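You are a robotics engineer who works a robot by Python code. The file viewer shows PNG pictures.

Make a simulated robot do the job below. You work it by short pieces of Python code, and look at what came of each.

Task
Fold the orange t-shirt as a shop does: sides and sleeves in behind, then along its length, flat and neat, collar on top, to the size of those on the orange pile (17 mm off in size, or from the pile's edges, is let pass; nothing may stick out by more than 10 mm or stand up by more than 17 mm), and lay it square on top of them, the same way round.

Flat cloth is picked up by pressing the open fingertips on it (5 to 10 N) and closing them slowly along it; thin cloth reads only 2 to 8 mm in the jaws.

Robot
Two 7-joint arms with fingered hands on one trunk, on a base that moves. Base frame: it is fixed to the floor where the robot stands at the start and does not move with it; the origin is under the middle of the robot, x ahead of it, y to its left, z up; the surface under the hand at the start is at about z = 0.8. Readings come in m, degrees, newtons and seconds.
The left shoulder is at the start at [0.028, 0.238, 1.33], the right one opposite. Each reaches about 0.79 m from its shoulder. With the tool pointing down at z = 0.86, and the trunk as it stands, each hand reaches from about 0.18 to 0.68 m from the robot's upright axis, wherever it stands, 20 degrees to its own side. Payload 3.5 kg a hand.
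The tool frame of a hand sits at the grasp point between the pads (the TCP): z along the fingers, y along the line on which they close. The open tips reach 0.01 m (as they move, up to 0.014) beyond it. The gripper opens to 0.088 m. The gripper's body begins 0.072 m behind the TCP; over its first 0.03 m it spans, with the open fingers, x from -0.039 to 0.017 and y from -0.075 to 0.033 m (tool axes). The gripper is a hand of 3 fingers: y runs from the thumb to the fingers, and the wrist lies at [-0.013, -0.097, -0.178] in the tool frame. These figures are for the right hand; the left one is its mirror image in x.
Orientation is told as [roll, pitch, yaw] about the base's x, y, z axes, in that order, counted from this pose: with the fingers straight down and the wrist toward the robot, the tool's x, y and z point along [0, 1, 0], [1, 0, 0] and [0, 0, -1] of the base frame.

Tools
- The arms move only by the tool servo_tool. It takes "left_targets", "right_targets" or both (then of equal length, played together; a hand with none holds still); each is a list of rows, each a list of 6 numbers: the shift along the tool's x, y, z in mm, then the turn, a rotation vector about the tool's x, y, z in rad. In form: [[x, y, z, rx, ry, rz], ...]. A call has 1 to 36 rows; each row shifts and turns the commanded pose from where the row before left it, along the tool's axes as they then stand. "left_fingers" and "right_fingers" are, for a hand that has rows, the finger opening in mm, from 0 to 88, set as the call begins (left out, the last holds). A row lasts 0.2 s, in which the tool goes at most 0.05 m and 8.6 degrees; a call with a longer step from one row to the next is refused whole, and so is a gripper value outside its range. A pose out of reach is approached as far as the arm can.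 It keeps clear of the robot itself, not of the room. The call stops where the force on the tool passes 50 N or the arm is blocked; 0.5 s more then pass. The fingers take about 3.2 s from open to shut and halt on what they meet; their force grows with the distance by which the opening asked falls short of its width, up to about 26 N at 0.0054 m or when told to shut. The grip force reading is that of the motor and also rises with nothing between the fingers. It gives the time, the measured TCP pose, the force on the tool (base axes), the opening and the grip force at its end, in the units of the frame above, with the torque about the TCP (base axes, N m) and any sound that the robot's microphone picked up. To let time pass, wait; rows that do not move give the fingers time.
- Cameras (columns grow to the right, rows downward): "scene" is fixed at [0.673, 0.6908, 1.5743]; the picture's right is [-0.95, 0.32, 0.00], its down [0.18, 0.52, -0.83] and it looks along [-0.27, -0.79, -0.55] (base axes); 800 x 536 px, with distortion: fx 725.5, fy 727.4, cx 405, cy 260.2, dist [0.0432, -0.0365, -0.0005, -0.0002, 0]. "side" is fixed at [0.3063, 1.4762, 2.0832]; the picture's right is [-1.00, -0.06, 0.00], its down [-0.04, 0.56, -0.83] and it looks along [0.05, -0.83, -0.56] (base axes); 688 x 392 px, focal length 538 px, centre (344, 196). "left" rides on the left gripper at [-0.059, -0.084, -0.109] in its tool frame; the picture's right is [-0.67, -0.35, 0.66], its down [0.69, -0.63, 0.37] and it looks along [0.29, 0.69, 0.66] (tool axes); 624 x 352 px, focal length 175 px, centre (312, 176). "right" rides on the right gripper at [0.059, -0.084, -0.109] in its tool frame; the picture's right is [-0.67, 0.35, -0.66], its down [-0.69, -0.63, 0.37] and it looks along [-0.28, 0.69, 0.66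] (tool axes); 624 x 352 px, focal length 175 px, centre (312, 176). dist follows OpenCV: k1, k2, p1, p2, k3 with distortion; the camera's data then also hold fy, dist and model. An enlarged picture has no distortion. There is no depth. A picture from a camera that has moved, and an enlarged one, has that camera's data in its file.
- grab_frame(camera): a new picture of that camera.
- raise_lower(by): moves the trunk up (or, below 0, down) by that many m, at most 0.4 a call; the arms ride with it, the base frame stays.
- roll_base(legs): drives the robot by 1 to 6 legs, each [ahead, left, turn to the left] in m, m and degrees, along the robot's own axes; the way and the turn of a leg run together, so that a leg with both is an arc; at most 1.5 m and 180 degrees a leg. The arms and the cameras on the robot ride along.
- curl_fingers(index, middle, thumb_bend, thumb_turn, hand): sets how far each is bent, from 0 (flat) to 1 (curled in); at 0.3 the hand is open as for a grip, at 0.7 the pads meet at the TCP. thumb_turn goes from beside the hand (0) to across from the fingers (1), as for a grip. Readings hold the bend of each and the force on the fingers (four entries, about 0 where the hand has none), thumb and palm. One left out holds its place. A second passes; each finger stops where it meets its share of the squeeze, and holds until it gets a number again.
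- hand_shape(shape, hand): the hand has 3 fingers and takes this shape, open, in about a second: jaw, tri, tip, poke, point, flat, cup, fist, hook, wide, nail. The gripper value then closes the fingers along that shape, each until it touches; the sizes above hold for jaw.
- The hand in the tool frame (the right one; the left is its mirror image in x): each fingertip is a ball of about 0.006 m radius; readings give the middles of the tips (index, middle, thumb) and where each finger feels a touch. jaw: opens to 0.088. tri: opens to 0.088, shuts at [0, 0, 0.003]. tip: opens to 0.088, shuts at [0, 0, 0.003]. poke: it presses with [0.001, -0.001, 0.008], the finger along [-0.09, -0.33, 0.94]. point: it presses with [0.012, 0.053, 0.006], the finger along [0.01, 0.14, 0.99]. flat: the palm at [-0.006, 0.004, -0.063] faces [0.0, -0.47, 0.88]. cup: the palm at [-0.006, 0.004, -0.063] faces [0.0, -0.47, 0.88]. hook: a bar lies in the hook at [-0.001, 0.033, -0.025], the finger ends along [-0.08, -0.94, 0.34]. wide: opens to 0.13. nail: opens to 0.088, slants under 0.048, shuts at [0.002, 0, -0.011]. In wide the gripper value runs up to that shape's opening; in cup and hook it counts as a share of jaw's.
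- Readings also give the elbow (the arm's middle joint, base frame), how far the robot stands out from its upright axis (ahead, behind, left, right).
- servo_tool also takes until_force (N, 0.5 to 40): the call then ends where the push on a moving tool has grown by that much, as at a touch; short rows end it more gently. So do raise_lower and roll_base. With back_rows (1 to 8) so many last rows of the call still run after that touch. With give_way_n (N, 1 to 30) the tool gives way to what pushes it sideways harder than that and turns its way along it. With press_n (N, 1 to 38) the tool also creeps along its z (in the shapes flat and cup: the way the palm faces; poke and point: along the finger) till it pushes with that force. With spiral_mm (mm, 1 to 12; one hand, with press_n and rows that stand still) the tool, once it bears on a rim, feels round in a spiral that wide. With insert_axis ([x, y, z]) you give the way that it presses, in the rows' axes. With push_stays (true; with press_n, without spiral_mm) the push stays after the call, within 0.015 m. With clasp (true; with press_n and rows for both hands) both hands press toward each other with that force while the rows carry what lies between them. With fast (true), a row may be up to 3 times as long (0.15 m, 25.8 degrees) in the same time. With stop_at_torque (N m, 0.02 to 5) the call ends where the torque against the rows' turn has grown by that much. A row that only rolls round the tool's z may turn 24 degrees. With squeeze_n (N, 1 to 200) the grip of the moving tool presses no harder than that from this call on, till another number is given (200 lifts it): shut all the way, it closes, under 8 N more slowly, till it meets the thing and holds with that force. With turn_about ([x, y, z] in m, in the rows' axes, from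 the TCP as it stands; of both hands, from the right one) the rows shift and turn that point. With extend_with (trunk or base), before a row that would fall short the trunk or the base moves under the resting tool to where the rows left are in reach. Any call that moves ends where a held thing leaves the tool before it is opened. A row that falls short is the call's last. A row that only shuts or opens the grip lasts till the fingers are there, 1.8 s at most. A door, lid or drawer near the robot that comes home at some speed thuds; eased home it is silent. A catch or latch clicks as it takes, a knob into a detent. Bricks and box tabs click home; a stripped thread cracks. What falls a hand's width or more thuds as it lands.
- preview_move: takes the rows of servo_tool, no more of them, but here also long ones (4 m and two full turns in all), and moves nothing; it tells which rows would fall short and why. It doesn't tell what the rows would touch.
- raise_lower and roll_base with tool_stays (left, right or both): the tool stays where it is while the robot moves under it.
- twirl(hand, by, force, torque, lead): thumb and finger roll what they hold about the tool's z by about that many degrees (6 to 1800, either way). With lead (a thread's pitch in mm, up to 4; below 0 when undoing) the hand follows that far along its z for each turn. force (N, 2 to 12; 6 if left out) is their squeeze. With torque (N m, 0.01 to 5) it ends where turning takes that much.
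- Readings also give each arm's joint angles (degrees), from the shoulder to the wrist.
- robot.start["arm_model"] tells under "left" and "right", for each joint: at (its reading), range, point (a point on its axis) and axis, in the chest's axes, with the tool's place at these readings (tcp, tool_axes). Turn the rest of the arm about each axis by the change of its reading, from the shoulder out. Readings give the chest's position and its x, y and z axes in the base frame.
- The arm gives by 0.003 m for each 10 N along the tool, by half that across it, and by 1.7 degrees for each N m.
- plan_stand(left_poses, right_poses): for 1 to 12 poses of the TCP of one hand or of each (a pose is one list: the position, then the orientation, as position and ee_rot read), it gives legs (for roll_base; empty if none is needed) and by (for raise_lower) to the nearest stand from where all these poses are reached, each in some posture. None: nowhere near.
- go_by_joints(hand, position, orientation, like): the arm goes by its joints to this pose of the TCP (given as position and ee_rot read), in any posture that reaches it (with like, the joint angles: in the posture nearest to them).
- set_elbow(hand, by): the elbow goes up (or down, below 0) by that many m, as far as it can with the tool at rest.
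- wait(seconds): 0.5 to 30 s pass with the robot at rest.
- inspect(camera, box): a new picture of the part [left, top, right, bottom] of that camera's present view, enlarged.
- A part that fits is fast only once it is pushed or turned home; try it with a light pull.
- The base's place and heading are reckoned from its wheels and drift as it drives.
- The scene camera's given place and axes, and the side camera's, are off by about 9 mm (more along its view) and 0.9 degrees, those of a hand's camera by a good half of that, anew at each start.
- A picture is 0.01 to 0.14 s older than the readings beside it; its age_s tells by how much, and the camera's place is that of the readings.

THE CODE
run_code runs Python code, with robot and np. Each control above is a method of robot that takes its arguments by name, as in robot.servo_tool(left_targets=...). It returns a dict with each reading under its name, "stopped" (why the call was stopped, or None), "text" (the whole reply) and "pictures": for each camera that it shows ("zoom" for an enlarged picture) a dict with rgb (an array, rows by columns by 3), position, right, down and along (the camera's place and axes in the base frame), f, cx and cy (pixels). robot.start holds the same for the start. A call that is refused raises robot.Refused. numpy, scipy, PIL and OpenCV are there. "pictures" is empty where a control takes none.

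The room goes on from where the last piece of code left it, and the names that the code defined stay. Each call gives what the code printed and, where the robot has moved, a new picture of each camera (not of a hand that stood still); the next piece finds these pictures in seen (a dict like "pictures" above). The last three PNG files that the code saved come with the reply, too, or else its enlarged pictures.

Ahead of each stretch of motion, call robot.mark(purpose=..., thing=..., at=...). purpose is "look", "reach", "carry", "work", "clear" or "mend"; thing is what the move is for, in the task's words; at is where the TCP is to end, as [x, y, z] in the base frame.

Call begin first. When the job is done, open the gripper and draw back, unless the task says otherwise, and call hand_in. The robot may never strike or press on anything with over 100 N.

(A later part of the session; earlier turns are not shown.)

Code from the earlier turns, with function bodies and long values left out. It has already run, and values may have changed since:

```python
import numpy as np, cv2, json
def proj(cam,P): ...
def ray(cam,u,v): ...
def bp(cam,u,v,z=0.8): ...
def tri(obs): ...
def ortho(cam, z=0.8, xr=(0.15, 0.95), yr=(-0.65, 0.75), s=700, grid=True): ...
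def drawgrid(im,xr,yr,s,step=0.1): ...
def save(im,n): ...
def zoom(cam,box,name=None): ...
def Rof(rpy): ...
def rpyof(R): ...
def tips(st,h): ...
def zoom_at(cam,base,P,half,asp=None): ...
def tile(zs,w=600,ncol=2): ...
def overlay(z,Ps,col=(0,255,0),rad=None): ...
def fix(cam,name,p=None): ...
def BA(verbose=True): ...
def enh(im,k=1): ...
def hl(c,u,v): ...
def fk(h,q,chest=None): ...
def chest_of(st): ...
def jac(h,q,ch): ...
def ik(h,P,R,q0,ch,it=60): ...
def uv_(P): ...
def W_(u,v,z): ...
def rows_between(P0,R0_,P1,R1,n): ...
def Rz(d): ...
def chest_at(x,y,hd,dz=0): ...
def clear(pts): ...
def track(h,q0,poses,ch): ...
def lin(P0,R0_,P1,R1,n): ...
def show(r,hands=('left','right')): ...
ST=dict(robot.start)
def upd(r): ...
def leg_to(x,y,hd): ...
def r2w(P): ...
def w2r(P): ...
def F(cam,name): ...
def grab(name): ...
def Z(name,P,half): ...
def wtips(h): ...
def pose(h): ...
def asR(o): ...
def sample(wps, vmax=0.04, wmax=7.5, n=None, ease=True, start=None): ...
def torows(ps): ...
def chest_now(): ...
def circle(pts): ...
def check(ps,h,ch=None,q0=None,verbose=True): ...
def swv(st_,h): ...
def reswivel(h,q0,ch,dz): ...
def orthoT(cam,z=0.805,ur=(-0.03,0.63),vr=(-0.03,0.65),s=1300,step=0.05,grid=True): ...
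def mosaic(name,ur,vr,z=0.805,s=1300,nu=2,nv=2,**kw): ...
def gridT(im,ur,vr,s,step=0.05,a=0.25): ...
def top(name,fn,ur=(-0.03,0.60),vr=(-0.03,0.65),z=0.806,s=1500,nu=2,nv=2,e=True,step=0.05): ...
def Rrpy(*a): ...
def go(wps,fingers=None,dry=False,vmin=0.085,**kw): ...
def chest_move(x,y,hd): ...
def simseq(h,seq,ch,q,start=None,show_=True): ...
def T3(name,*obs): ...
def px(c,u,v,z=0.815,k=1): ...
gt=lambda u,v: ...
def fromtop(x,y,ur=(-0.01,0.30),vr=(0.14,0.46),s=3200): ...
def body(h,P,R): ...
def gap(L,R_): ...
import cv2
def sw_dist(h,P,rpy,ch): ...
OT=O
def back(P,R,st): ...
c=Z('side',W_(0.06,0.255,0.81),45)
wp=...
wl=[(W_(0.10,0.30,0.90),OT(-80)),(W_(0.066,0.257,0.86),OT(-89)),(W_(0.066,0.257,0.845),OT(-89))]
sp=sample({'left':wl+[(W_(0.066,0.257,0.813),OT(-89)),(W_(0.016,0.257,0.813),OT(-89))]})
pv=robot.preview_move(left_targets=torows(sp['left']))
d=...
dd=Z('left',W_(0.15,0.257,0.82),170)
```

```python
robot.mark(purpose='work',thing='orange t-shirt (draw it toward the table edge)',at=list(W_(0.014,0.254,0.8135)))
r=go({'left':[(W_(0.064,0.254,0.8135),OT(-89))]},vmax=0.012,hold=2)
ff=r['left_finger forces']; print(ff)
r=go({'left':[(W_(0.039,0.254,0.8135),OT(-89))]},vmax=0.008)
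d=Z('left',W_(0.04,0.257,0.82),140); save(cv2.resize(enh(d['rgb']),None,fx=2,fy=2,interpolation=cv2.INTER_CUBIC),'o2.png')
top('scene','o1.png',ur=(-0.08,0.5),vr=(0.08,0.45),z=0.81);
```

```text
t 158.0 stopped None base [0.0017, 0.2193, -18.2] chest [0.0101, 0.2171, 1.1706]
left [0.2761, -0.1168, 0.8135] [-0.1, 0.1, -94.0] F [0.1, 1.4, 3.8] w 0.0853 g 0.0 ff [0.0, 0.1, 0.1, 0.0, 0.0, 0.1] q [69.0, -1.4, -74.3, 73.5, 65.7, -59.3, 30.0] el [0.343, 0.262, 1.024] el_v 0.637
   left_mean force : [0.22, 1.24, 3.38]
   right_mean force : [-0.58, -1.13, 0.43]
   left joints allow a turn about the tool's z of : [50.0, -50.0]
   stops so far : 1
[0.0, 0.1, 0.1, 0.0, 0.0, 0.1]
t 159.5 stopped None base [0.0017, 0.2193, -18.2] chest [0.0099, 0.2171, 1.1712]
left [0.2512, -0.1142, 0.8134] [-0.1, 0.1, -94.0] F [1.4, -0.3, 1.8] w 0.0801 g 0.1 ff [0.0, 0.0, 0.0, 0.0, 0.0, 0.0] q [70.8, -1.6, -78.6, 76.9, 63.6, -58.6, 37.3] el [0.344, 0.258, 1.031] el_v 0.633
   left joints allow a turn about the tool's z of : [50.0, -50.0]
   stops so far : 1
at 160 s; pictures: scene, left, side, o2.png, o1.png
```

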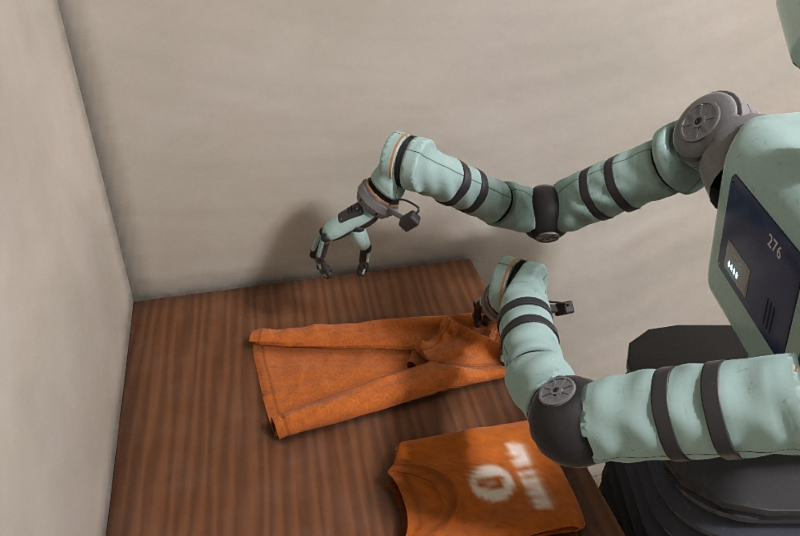

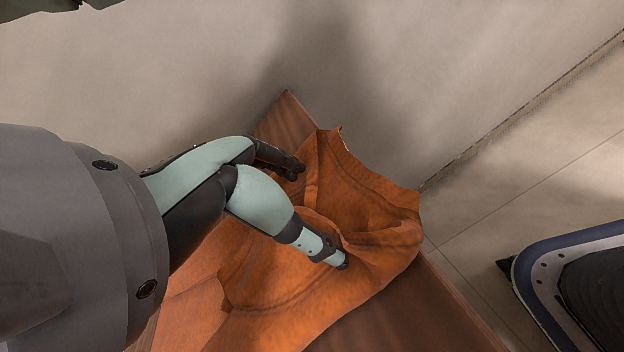

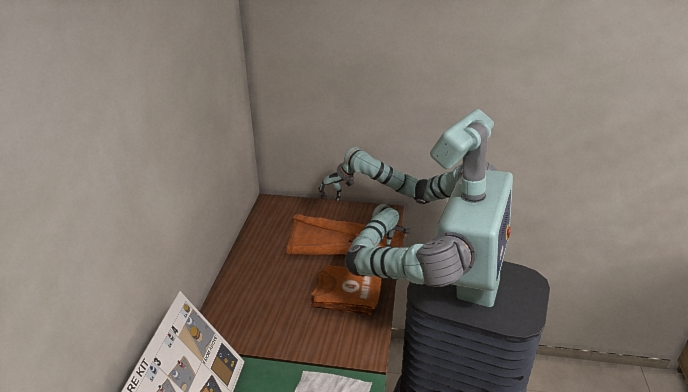

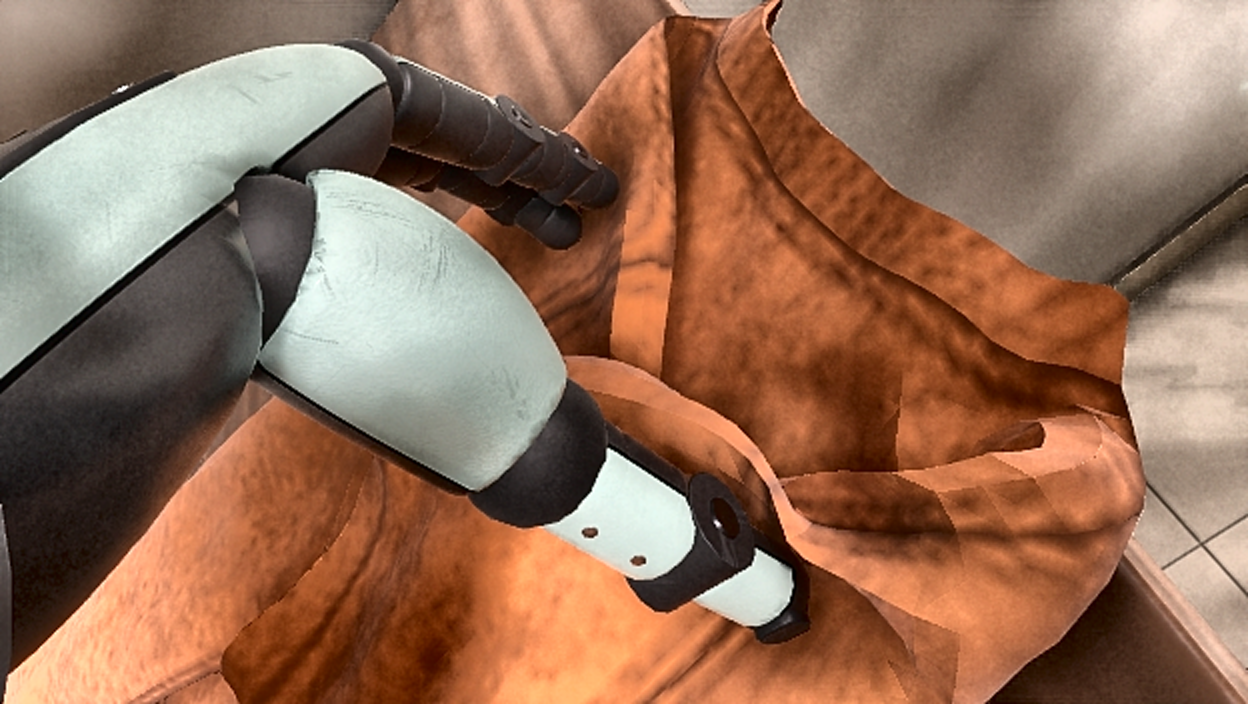

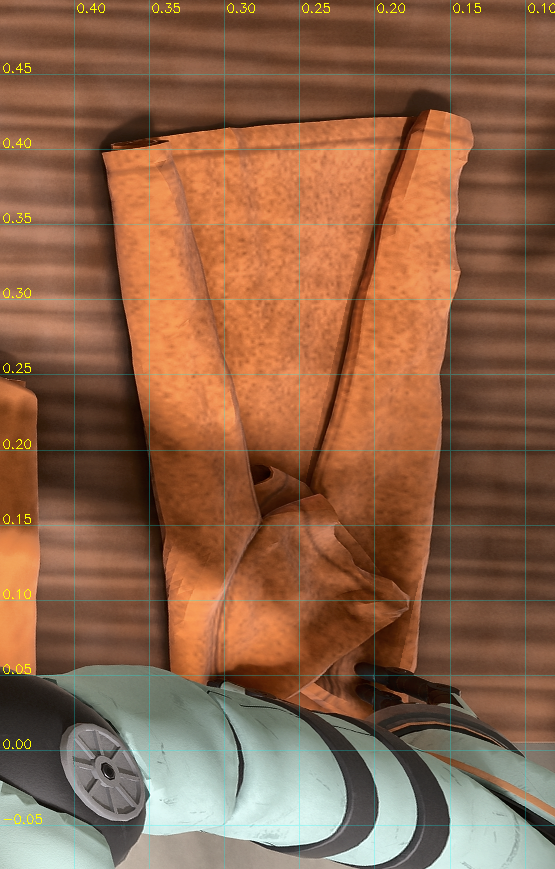

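```python
r=go({'left':[(W_(0.010,0.254,0.8135),OT(-89))]},vmax=0.01,quiet=True)
robot.mark(purpose='reach',thing='orange t-shirt (left hem flap)',at=list(W_(0.27,0.47,0.91)))
r=go({'left':[(W_(0.010,0.256,0.85),OT(-89)),(W_(0.05,0.31,0.90),OT(-87,3)),(W_(0.27,0.47,0.91),OT(-75,18))]},fingers={'left':None} if False else None)
cs=grab('scene'); cd=grab('side')
top('scene','o1.png',ur=(-0.1,0.45),vr=(0.08,0.45),z=0.81,s=1800)
top('side','o2.png',ur=(-0.1,0.45),vr=(0.08,0.45),z=0.81,s=1800);
```

```text
t 164.8 stopped None base [0.0017, 0.2193, -18.2] chest [0.0109, 0.218, 1.1703]
left [0.5, 0.0797, 0.9078] [17.1, -4.5, -80.7] F [0.8, -0.6, 0.5] w 0.0803 g 0.0 ff [0.0, 0.1, 0.0, 0.1, 0.1, 0.1] q [79.1, 46.7, -80.6, 106.4, 59.0, -51.8, 40.7] el [0.437, 0.464, 1.14] el_v 0.846
   left joints allow a turn about the tool's z of : [250.0, -130.0]
   stops so far : 1
at 165 s; pictures: scene, left, side, o1.png, o2.png
```

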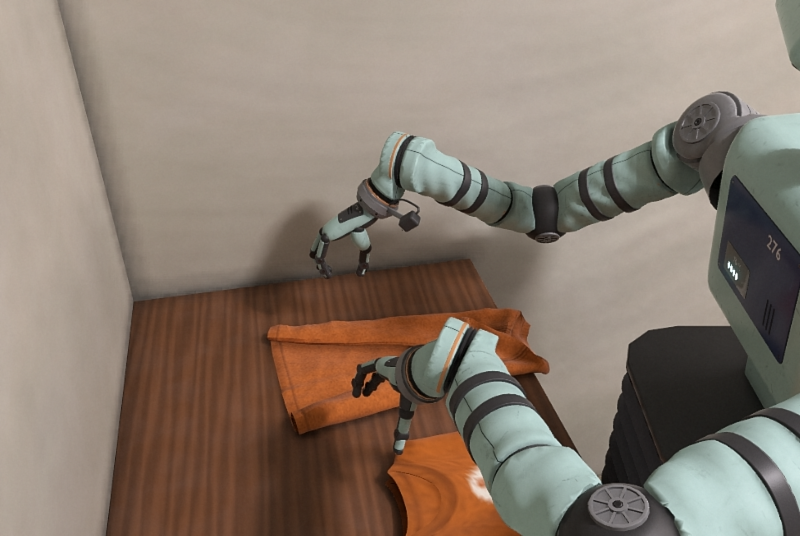

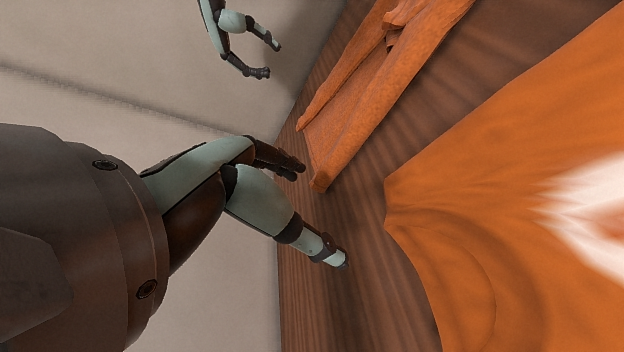

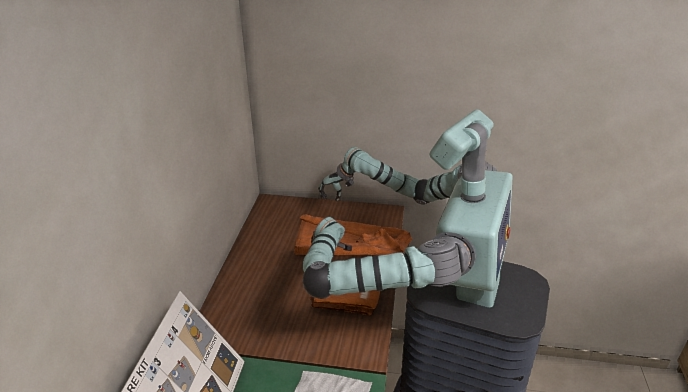

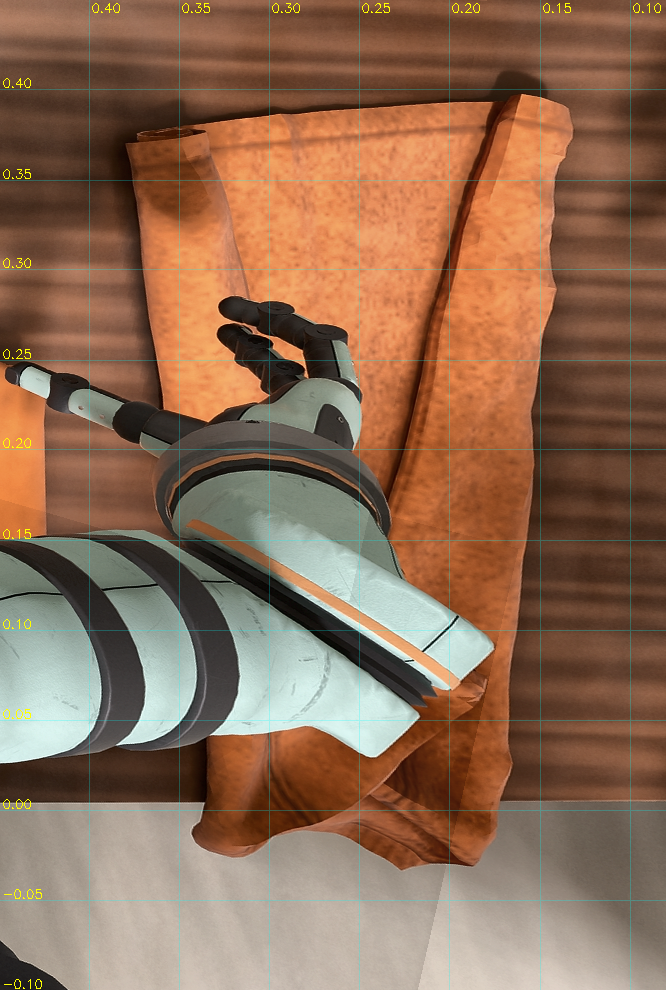

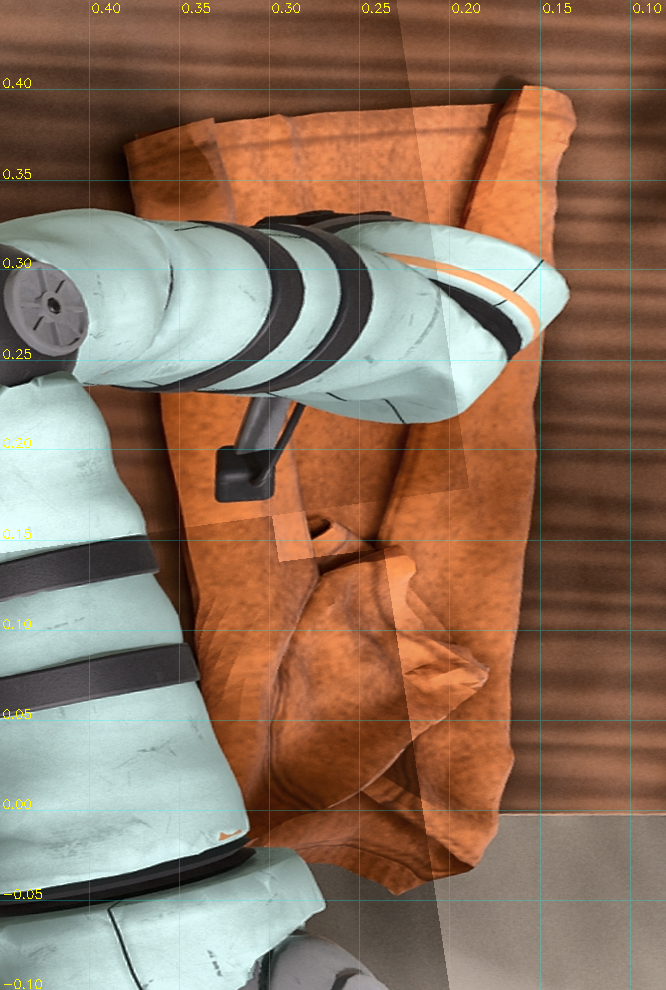

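```python
e=Z('scene',W_(0.0,0.257,0.80),60); c=Z('side',W_(0.0,0.257,0.80),36)
save(np.vstack([cv2.resize(enh(e['rgb']),(1100,740),interpolation=cv2.INTER_CUBIC),cv2.resize(enh(c['rgb']),(1100,627),interpolation=cv2.INTER_CUBIC)]),'o1.png')
a=Z('scene',W_(0.36,0.27,0.81),85); b=Z('right',W_(0.36,0.27,0.81),120); l=Z('left',W_(0.36,0.30,0.81),80)
save(cv2.resize(enh(a['rgb']),None,fx=1.5,fy=1.5,interpolation=cv2.INTER_CUBIC),'o2.png')
save(np.vstack([cv2.resize(enh(x['rgb']),None,fx=2,fy=2,interpolation=cv2.INTER_CUBIC) for x in (b,l)]),'o3.png')
```

```text
at 165 s; pictures: o1.png, o2.png, o3.png
```

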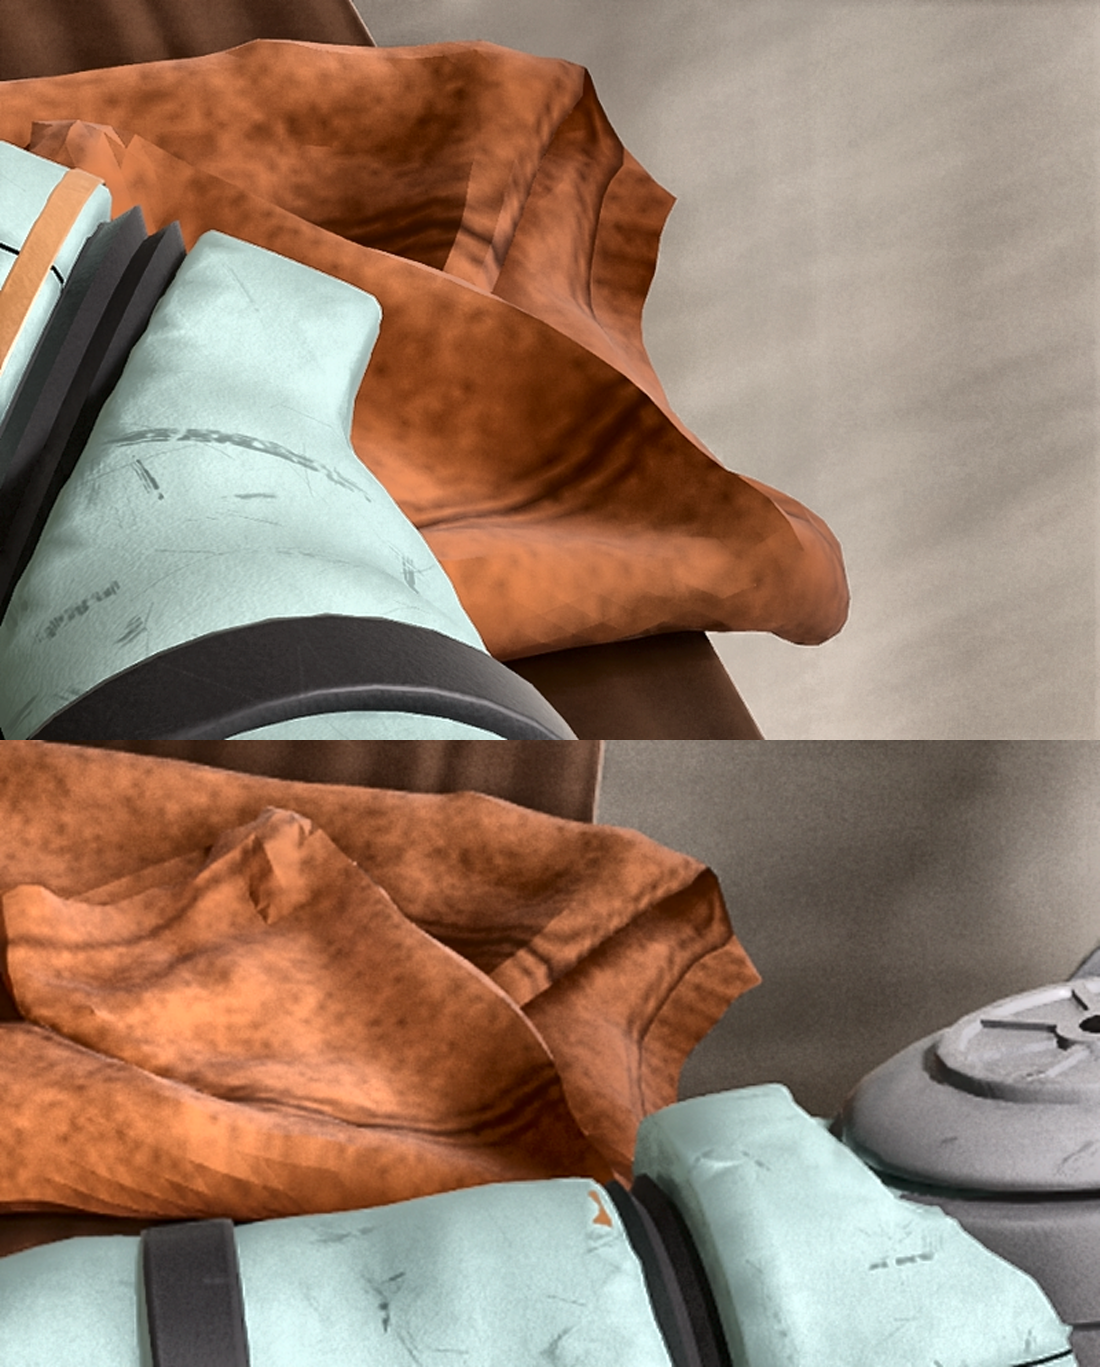

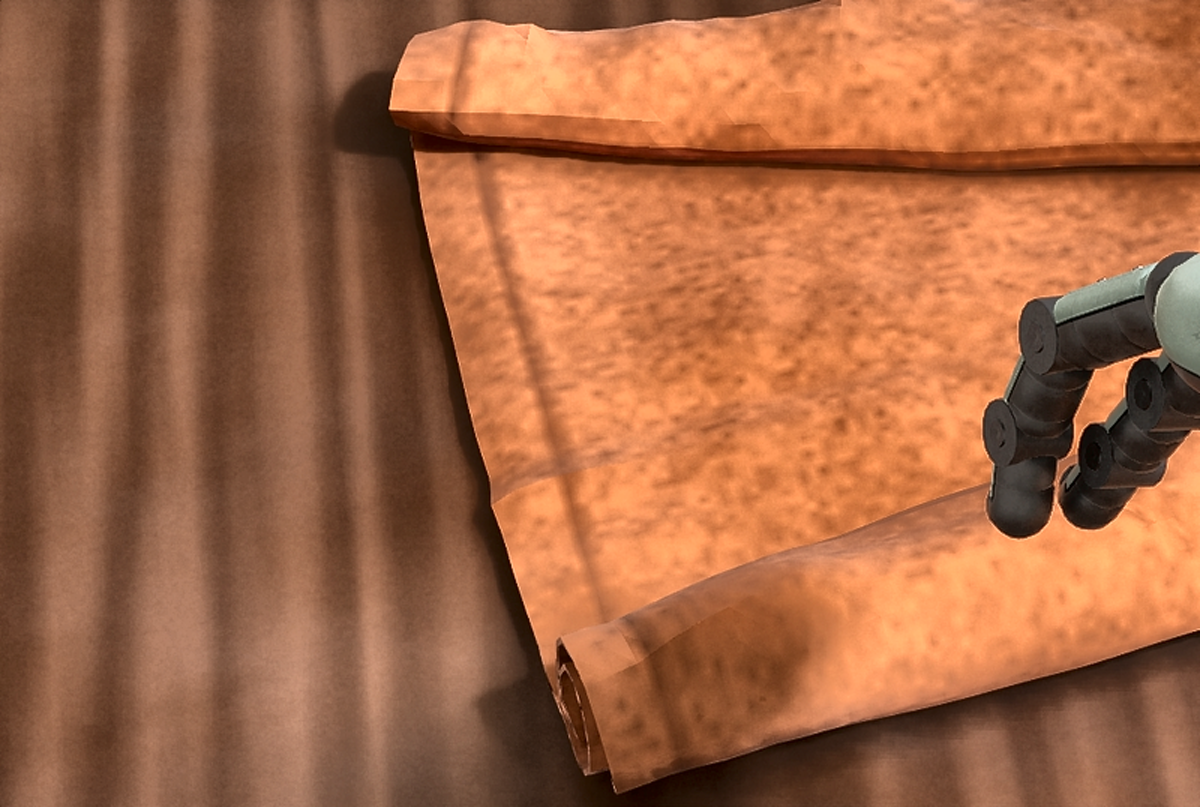

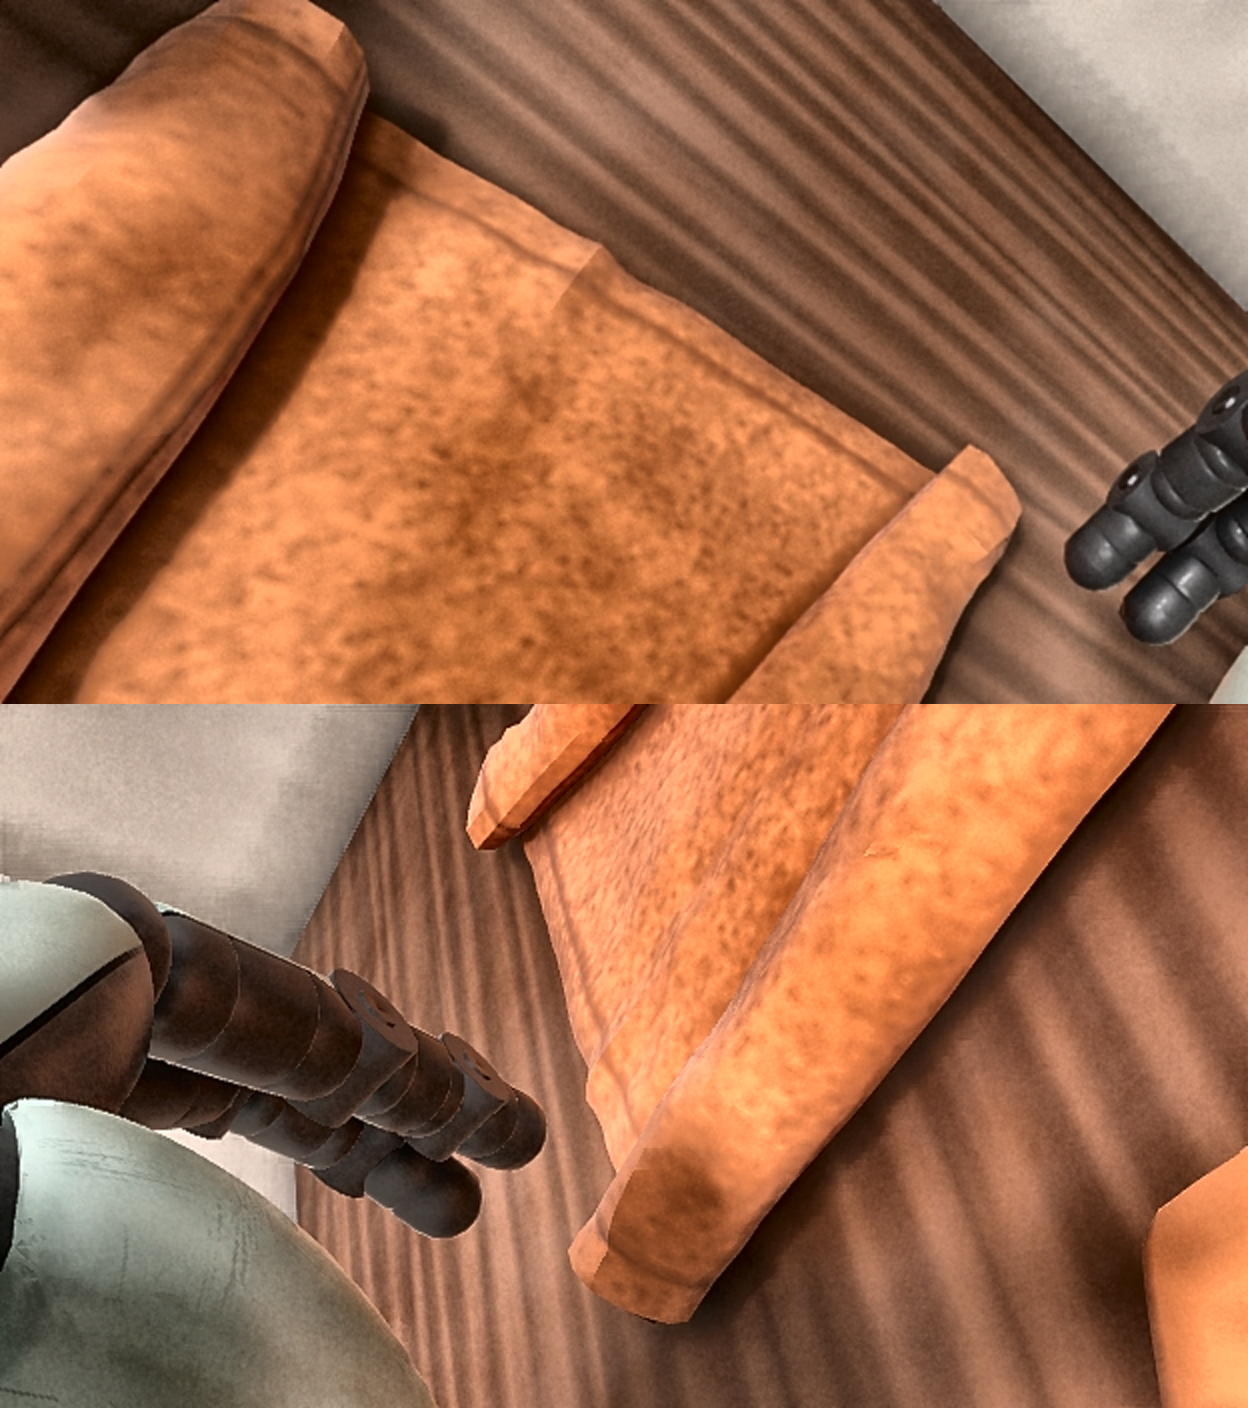

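```python
T3('R flap corner',(a,390,110,1.5),(b,970,446,2),(l,467,124,2))
T3('R flap corner low',(a,395,125,1.5),(l,482,146,2))
T3('R flap outer',(a,413,36,1.5),(b,1018,495,2))
T3('L flap corner',(a,558,638,1.5),(b,345,25,2),(l,570,548,2))
T3('L flap outer',(a,615,792,1.5),(l,688,616,2))
T3('bump',(a,493,503,1.5),(b,599,243,2),(l,587,394,2))
k1=1100/e['rgb'].shape[1]; k2=1100/c['rgb'].shape[1]
T3('R shoulder',(e,584,68,k1),(c,713,868-740,k2))
T3('R neck',(e,676,199,k1),(c,761,982-740,k2))
T3('L cuff tip',(e,88,122,k1),(c,288,812-740,k2))
for z in (0.803,0.82):
    print(z,[uv_(bp(b,x/2,y/2,z)).round(3).tolist() for x,y in ((935,470),(850,540),(730,690),(940,670),(990,575),(300,270),(100,560))])
# stand search
poses={'Rflap':('right',W_(0.365,0.16,0.82),OT(-80,20)),'Rflap2':('right',W_(0.365,0.225,0.82),OT(-80,20)),
'Lflap':('left',W_(0.35,0.355,0.82),OT(-80,20)),'Lflap2':('left',W_(0.35,0.285,0.82),OT(-80,20)),
'Rhem':('right',W_(0.378,0.195,0.81),OT(10)),'Lhem':('left',W_(0.366,0.322,0.81),OT(-32))}
print(list(poses))
for v in (0.44,0.47,0.50,0.53,0.565):
  for hd in (-15,-18.2,-22):
    bb=W_(-0.232,v,0); ch=chest_move(bb[0],bb[1],hd)
    print(v,hd,[round(float(sw_dist(*p,ch)),3) for p in poses.values()])
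```

```text
R flap corner [0.394 0.174] z 0.8239 [0.004 0.002 0.005]
R flap corner low [0.396 0.174] z 0.8172 [0.001 0.001]
R flap outer [0.39  0.154] z 0.8248 [0. 0.]
L flap corner [0.377 0.356] z 0.8296 [0.001 0.001 0.001]
L flap outer [0.37  0.374] z 0.8029 [0. 0.]
bump [0.385 0.292] z 0.8077 [0.001 0.001 0.002]
R shoulder [-0.033  0.182] z 0.8061 [0. 0.]
R neck [-0.048  0.199] z 0.7845 [0. 0.]
L cuff tip [0.072 0.204] z 0.8289 [0. 0.]
0.803 [[0.395, 0.176], [0.354, 0.191], [0.297, 0.201], [0.333, 0.147], [0.372, 0.143], [0.334, 0.332], [0.263, 0.314]]
0.82 [[0.381, 0.182], [0.344, 0.196], [0.291, 0.205], [0.324, 0.155], [0.361, 0.151], [0.326, 0.327], [0.259, 0.31]]
['Rflap', 'Rflap2', 'Lflap', 'Lflap2', 'Rhem', 'Lhem']
0.44 -15 [0.532, 0.542, 0.498, 0.531, 0.533, 0.534]
0.44 -18.2 [0.544, 0.555, 0.485, 0.519, 0.546, 0.521]
0.44 -22 [0.559, 0.57, 0.47, 0.503, 0.561, 0.506]
0.47 -15 [0.529, 0.537, 0.511, 0.548, 0.536, 0.55]
0.47 -18.2 [0.542, 0.549, 0.499, 0.535, 0.549, 0.537]
0.47 -22 [0.557, 0.564, 0.484, 0.52, 0.564, 0.522]
0.5 -15 [0.529, 0.532, 0.526, 0.565, 0.54, 0.568]
0.5 -18.2 [0.541, 0.545, 0.513, 0.552, 0.553, 0.555]
0.5 -22 [0.556, 0.56, 0.498, 0.537, 0.568, 0.54]
0.53 -15 [0.53, 0.53, 0.542, 0.584, 0.546, 0.586]
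0.53 -18.2 [0.542, 0.542, 0.529, 0.571, 0.558, 0.573]
0.53 -22 [0.557, 0.557, 0.514, 0.556, 0.573, 0.558]
0.565 -15 [0.533, 0.529, 0.562, 0.606, 0.555, 0.608]
0.565 -18.2 [0.546, 0.541, 0.549, 0.594, 0.567, 0.596]
0.565 -22 [0.561, 0.556, 0.534, 0.579, 0.582, 0.581]
at 165 s; pictures: none, as the robot has not moved
```

```python
bN=W_(-0.234,0.495,0); stN=(bN[0],bN[1],-18.2); chN=chest_move(*stN); print(stN,leg_to(*stN))
Rg=W_(0.375,0.165,0.821); Re=W_(0.373,0.222,0.827); Lg=W_(0.358,0.362,0.819); Le=W_(0.364,0.30,0.827)
for yr,tr,yl,tl in ((-80,20,-80,20),(-70,20,-80,20),(-70,10,-80,20),(-70,20,-90,10),(-65,20,-75,10),(-70,25,-70,5),(-80,25,-80,5),(-80,10,-80,25)):
    print(yr,tr,yl,tl,gap((Lg,OT(yl,tl)),(Re,OT(yr,tr))),gap((Lg,OT(yl,tl)),(Rg,OT(yr,tr))))
Rpre=(W_(0.36,0.17,0.885),OT(-70,20))
Lnow=pose('left'); x0,y0,_=ST['robot x, y, heading']; Lafter=(Lnow[0]+[stN[0]-x0,stN[1]-y0,0],Lnow[1]); print(uv_(Lafter[0]),gap(Lafter,Rpre))
qr=simseq('right',[back(*Rpre,stN)],chest_now(),ST['right_joint angles'])
print('new stand')
qr2=simseq('right',[(Rg,OT(-70,20)),(Re,OT(-70,20)),(W_(0.37,0.21,0.875),OT(-60,18)),(W_(0.378,0.197,0.86),OT(10))],chN,qr)
for dz in (0,-0.03,-0.05):
    q=reswivel('right',qr2,chN,dz) if dz else qr2; print(dz)
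    simseq('right',[(W_(0.378,0.197,0.812),OT(10)),(W_(0.35,0.197,0.885),OT(10)),(W_(0.29,0.197,0.95),OT(10,15))],chN,q)
ql=simseq('left',[(Lg,OT(-80,20)),(Le,OT(-80,20)),(W_(0.36,0.32,0.87),OT(-70,15)),(W_(0.366,0.325,0.812),OT(-32)),(W_(0.28,0.325,0.95),OT(-32,15))],chN,ST['left_joint angles'])
```

```text
(np.float64(-0.00041551702937620005), np.float64(0.14934484596071995), -18.2) [0.019839755283937357, -0.0671161910363994, 0.0]
-80 20 -80 20 (0.028, (12, 13)) (0.07, (7, 13))
-70 20 -80 20 (0.027, (8, 14)) (0.06, (8, 14))
-70 10 -80 20 (0.035, (8, 14)) (0.066, (8, 14))
-70 20 -90 10 (0.022, (11, 14)) (0.057, (8, 14))
-65 20 -75 10 (0.019, (11, 14)) (0.054, (7, 14))
-70 25 -70 5 (0.021, (11, 14)) (0.055, (7, 14))
-80 25 -80 5 (0.032, (11, 14)) (0.068, (8, 14))
-80 10 -80 25 (0.032, (12, 13)) (0.074, (8, 13))
[0.274 0.399] (0.077, (7, 13))
   r [0.356 0.24 ] 0.885 [ 19.  -7. -76.] q [  49.    8.  -14.   74.   12. -104.  116.] err 0.0000 lim 31 el(u,v,z) [-0.019  0.272] 0.96 minv 0.161 sw 20
new stand
   r [0.375 0.165] 0.821 [ 19.  -7. -76.] q [ 50.   9. -20.  59.   8. -90. 119.] err 0.0000 lim 31 el(u,v,z) [-0.011  0.199] 0.97 minv 0.199 sw 26
   r [0.373 0.222] 0.827 [ 19.  -7. -76.] q [ 51.   3. -21.  60.   5. -95. 124.] err 0.0000 lim 26 el(u,v,z) [-0.007  0.232] 0.97 minv 0.215 sw 21
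   r [0.37 0.21] 0.875 [ 16.  -9. -66.] q [  50.    7.  -20.   72.   12. -100.  111.] err 0.0000 lim 28 el(u,v,z) [-0.011  0.209] 0.97 minv 0.209 sw 23
   r [0.378 0.197] 0.86 [0. 0. 5.] q [ 58.  26. -31.  61.  63. -71.  23.] err 0.0000 lim 33 el(u,v,z) [0.001 0.122] 1.02 minv 0.122 sw 47
0
   r [0.378 0.197] 0.812 [0. 0. 5.] q [ 57.  23. -32.  54.  60. -62.  17.] err 0.0000 lim 46 el(u,v,z) [0.    0.135] 1.01 minv 0.128 sw 47
   r [0.35  0.197] 0.885 [0. 0. 5.] q [ 54.  31. -29.  74.  65. -79.  31.] err 0.0000 lim 49 el(u,v,z) [-0.018  0.099] 1.02 minv 0.099 sw 48
   r [0.29  0.197] 0.95 [ -3. -15.   5.] q [ 41.  40. -24. 106.  58. -78.  42.] err 0.0000 lim 38 el(u,v,z) [-0.087  0.051] 0.99 minv 0.051 sw 50
-0.03
   r [0.378 0.197] 0.812 [0. 0. 5.] q [ 53.  14. -11.  53.  48. -69.  10.] err 0.0000 lim 37 el(u,v,z) [-0.003  0.17 ] 0.99 minv 0.167 sw 24
   r [0.35  0.197] 0.885 [0. 0. 5.] q [ 50.  17.  -8.  74.  54. -90.  22.] err 0.0000 lim 38 el(u,v,z) [-0.017  0.155] 0.98 minv 0.155 sw 23
   r [0.29  0.197] 0.95 [ -3. -15.   5.] q [ 36.  20.  -5. 105.  54. -93.  27.] err 0.0000 lim 39 el(u,v,z) [-0.08   0.136] 0.93 minv 0.136 sw 22
-0.05
   r [0.378 0.197] 0.812 [0. 0. 5.] q [ 53.   4.   9.  53.  35. -74.   0.] err 0.0000 lim 27 el(u,v,z) [0.001 0.21 ] 0.98 minv 0.210 sw 2
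   r [0.35  0.197] 0.885 [0. 0. 5.] q [ 50.   2.  12.  74.  40. -97.  10.] err 0.0000 lim 25 el(u,v,z) [-0.009  0.22 ] 0.97 minv 0.213 sw -2
   r [0.29  0.197] 0.95 [ -3. -15.   5.] q [  38.   -2.   13.  105.   45. -103.   10.] err 0.0000 lim 21 el(u,v,z) [-0.061  0.238] 0.92 minv 0.226 sw -6
   l [0.358 0.362] 0.819 [ 20.  -3. -86.] q [ 79.  30. -89.  69.  69. -28.   8.] err 0.0002 lim 44 el(u,v,z) [0.179 0.696] 1.10 minv 0.696 sw -100
   l [0.364 0.3  ] 0.827 [ 20.  -3. -86.] q [ 82.  18. -89.  54.  81. -29.  -2.] err 0.0001 lim 41 el(u,v,z) [0.168 0.63 ] 1.10 minv 0.630 sw -99
   l [0.36 0.32] 0.87 [ 14.  -5. -76.] q [ 85.  26. -88.  67.  74. -35.  23.] err 0.0001 lim 45 el(u,v,z) [0.182 0.663] 1.13 minv 0.647 sw -100
   l [0.366 0.325] 0.812 [  0.   0. -37.] q [ 80.  16. -85.  53.  66. -50.  67.] err 0.0000 lim 39 el(u,v,z) [0.163 0.624] 1.09 minv 0.624 sw -94
   l [0.28  0.325] 0.95 [  8. -13. -38.] q [ 91.  29. -85.  98.  59. -86. 106.] err 0.0001 lim 43 el(u,v,z) [0.187 0.667] 1.16 minv 0.641 sw -97
at 165 s; pictures: none, as the robot has not moved
```

```python
print(ST['clock'],ST['robot x, y, heading'],ST['left_position'],ST['right_position'])
OR=OT(-76,18); OL=OT(-80,20)
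Rpre=(W_(0.362,0.168,0.885),OR)
robot.mark(purpose='reach',thing='orange t-shirt (hem flaps)',at=list(Rg))
sp=go({'right':[back(*Rpre,stN)]},dry=True)
pv=robot.preview_move(right_targets=torows(sp['right']))
assert pv['text'].startswith('every row')
r=go({'right':[back(*Rpre,stN)]},fingers={'right':46})
ev_=uv_(ST['right_elbow'])[1]; print('elbow v after step',ev_-0.07)
assert ev_-0.07>0.11
r=upd(robot.roll_base(legs=[leg_to(*stN)])); show(r)
cs=grab('scene'); cd=grab('side')
a=Z('scene',W_(0.35,0.27,0.86),130)
im=overlay(a,list(wtips('left'))+list(wtips('right')))
save(cv2.resize(im if isinstance(im,np.ndarray) else np.array(im),None,fx=1.5,fy=1.5),'o1.png')
```

```text
164.8 [0.0017, 0.2193, -18.2] [0.5, 0.0797, 0.9078] [0.4756, -0.198, 0.9406]
right rows 12 maxerr 0.0002 end q [  52.    6.  -12.   69.   13. -109.  122.] elbow [ 0.208 -0.084  0.975] min elbow v 0.155 worst-case v 0.064 swivel end 18
['every row is in reach', 'right fingertips at the last pose, as now bent (base frame): [[0.576, -0.181, 0.886], [0.562, -0.184, 0.881], [0.564, -0.134, 0.88]]']
t 168.4 stopped None base [0.0017, 0.2193, -18.2] chest [0.0112, 0.2186, 1.1709]
right [0.5668, -0.1583, 0.8853] [17.3, -4.4, -81.5] F [0.1, -0.8, 0.9] w 0.0458 g 0.0 ff [0.1, 0.1, 0.1, 0.0, 0.0, 0.1] q [52.4, 7.9, -14.5, 69.7, 16.0, -110.5, 123.9] el [0.206, -0.091, 0.977] el_v 0.273
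   right joints allow a turn about the tool's z of : [50.0, -100.0]
   stops so far : 1
elbow v after step 0.20336239463533973
t 170.0 stopped None base [-0.0036, 0.1481, -18.4] chest [0.0082, 0.1473, 1.1708]
left [0.497, 0.01, 0.9082] [17.1, -4.4, -80.6] F [1.5, -0.4, -0.1] w 0.0803 g 0.1 ff [0.1, 0.0, 0.0, 0.0, 0.1, 0.0] q [79.1, 46.6, -80.6, 106.5, 58.9, -51.9, 40.8] el [0.433, 0.394, 1.14] el_v 0.776
right [0.5647, -0.2284, 0.8847] [17.5, -4.0, -81.4] F [1.0, 0.3, 0.4] w 0.0458 g 0.0 ff [0.0, 0.0, 0.1, 0.1, 0.0, 0.0] q [52.3, 8.0, -14.3, 69.8, 16.2, -110.4, 123.8] el [0.203, -0.161, 0.977] el_v 0.203
   stops so far : 1
at 170 s; pictures: scene, right, left, side, o1.png
```

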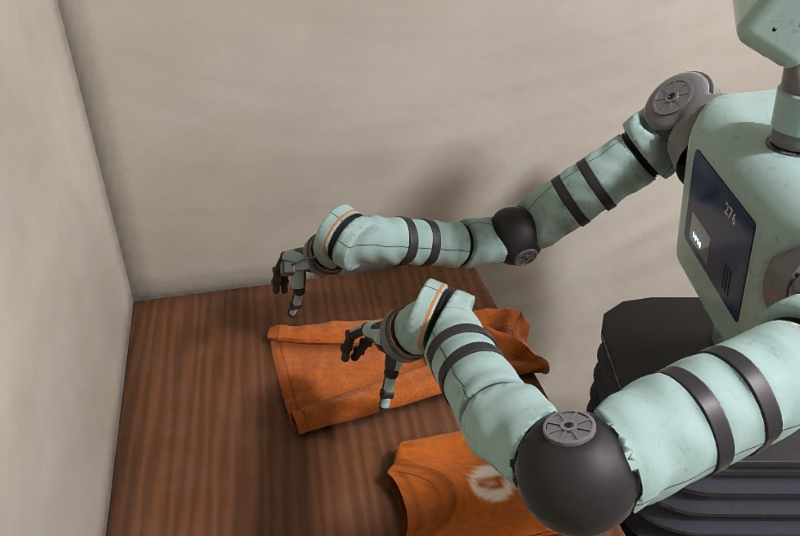

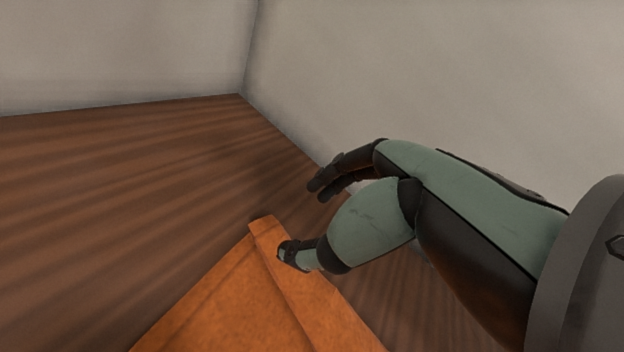

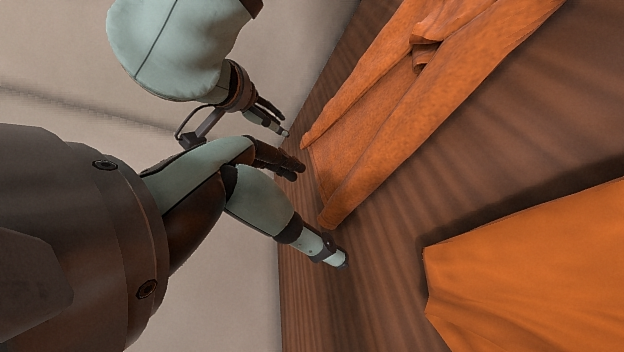

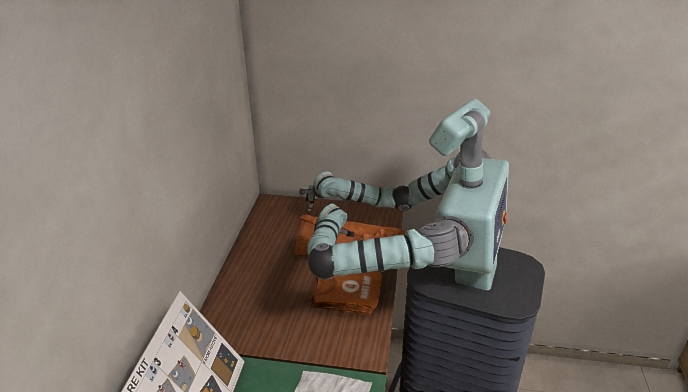

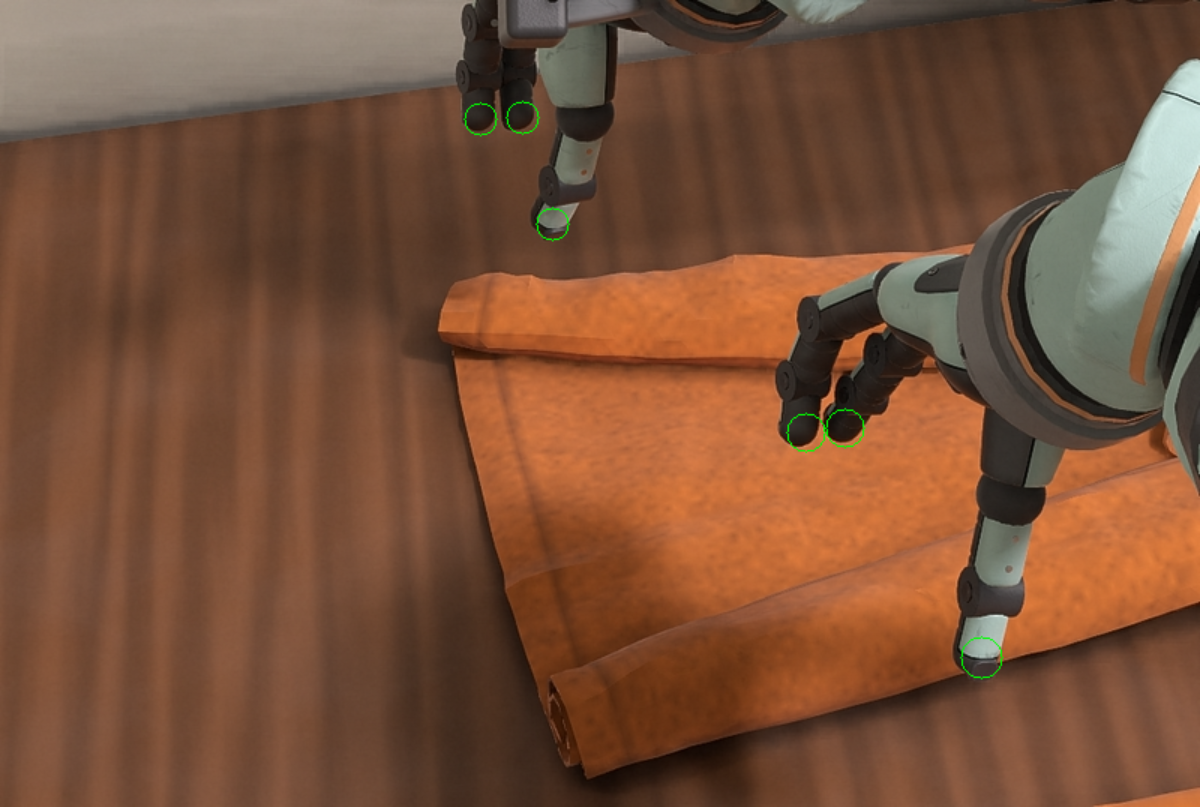

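```python
Rg=W_(0.372,0.168,0.820); Lg=W_(0.355,0.361,0.819)
wp={'left':[(W_(0.345,0.365,0.872),OL),(W_(0.355,0.361,0.85),OL),(Lg,OL)],'right':[(W_(0.370,0.168,0.865),OR),(W_(0.372,0.168,0.848),OR),(Rg,OR)]}
sp=go(wp,dry=True,vmax=0.025); print(min(gap(a_,b_)[0] for a_,b_ in zip(sp['left'],sp['right'])))
pv=robot.preview_move(left_targets=torows(sp['left']),right_targets=torows(sp['right'])); assert pv['text'].startswith('every row')
r=go(wp,vmax=0.025,fingers={'left':54})
def tp(h): return [np.round(list(uv_(p))+[p[2]],4).tolist() for p in wtips(h)]
print(tp('left'),tp('right'))
def big(z,k): return cv2.resize(enh(z['rgb']),None,fx=k,fy=k,interpolation=cv2.INTER_CUBIC)
a=Z('scene',W_(0.35,0.27,0.82),100); save(big(a,1.5),'o1.png')
b=Z('right',pose('right')[0],100); l=Z('left',pose('left')[0],100)
save(np.vstack([big(b,1.7),big(l,1.7)]),'o2.png')
```

```text
left rows 8 maxerr 0.0001 end q [ 77.  30. -87.  70.  69. -30.   7.] elbow [0.426 0.316 1.096] min elbow v 0.698 worst-case v 0.418 swivel end -97
right rows 8 maxerr 0.0002 end q [ 53.   8. -21.  55.  12. -95. 126.] elbow [ 0.208 -0.161  0.98 ] min elbow v 0.202 worst-case v 0.113 swivel end 27
['every row is in reach', 'left fingertips at the last pose, as now bent (base frame): [[0.575, -0.083, 0.818], [0.588, -0.082, 0.823], [0.572, 0.015, 0.815]]', 'right fingertips at the last pose, as now bent (base frame): [[0.585, -0.256, 0.821], [0.571, -0.258, 0.817], [0.572, -0.198, 0.815]]']
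0.063
t 172.2 stopped None base [-0.0036, 0.1484, -18.3] chest [0.0084, 0.1486, 1.1709]
left [0.5751, -0.034, 0.8186] [19.6, -3.4, -85.4] F [0.9, 0.2, 0.9] w 0.0538 g 0.0 ff [0.1, 0.0, 0.0, 0.0, 0.0, 0.0] q [76.7, 30.3, -85.7, 70.8, 67.8, -31.0, 7.9] el [0.424, 0.32, 1.095] el_v 0.702
right [0.5752, -0.2274, 0.8199] [17.4, -4.1, -81.4] F [0.2, 0.1, 0.2] w 0.0458 g 0.1 ff [0.0, 0.1, 0.2, 0.0, 0.1, 0.1] q [52.8, 7.9, -19.4, 56.7, 11.2, -96.1, 125.5] el [0.205, -0.158, 0.978] el_v 0.207
   left joints allow a turn about the tool's z of : [0.0, -100.0]
   right joints allow a turn about the tool's z of : [30.0, -90.0]
   stops so far : 1
[[0.3564, 0.3287, 0.8158], [0.3709, 0.3308, 0.8208], [0.3503, 0.3952, 0.8157]] [[0.3844, 0.1418, 0.8201], [0.3703, 0.1393, 0.8163], [0.3663, 0.1987, 0.8143]]
at 172 s; pictures: scene, right, left, side, o1.png, o2.png
```

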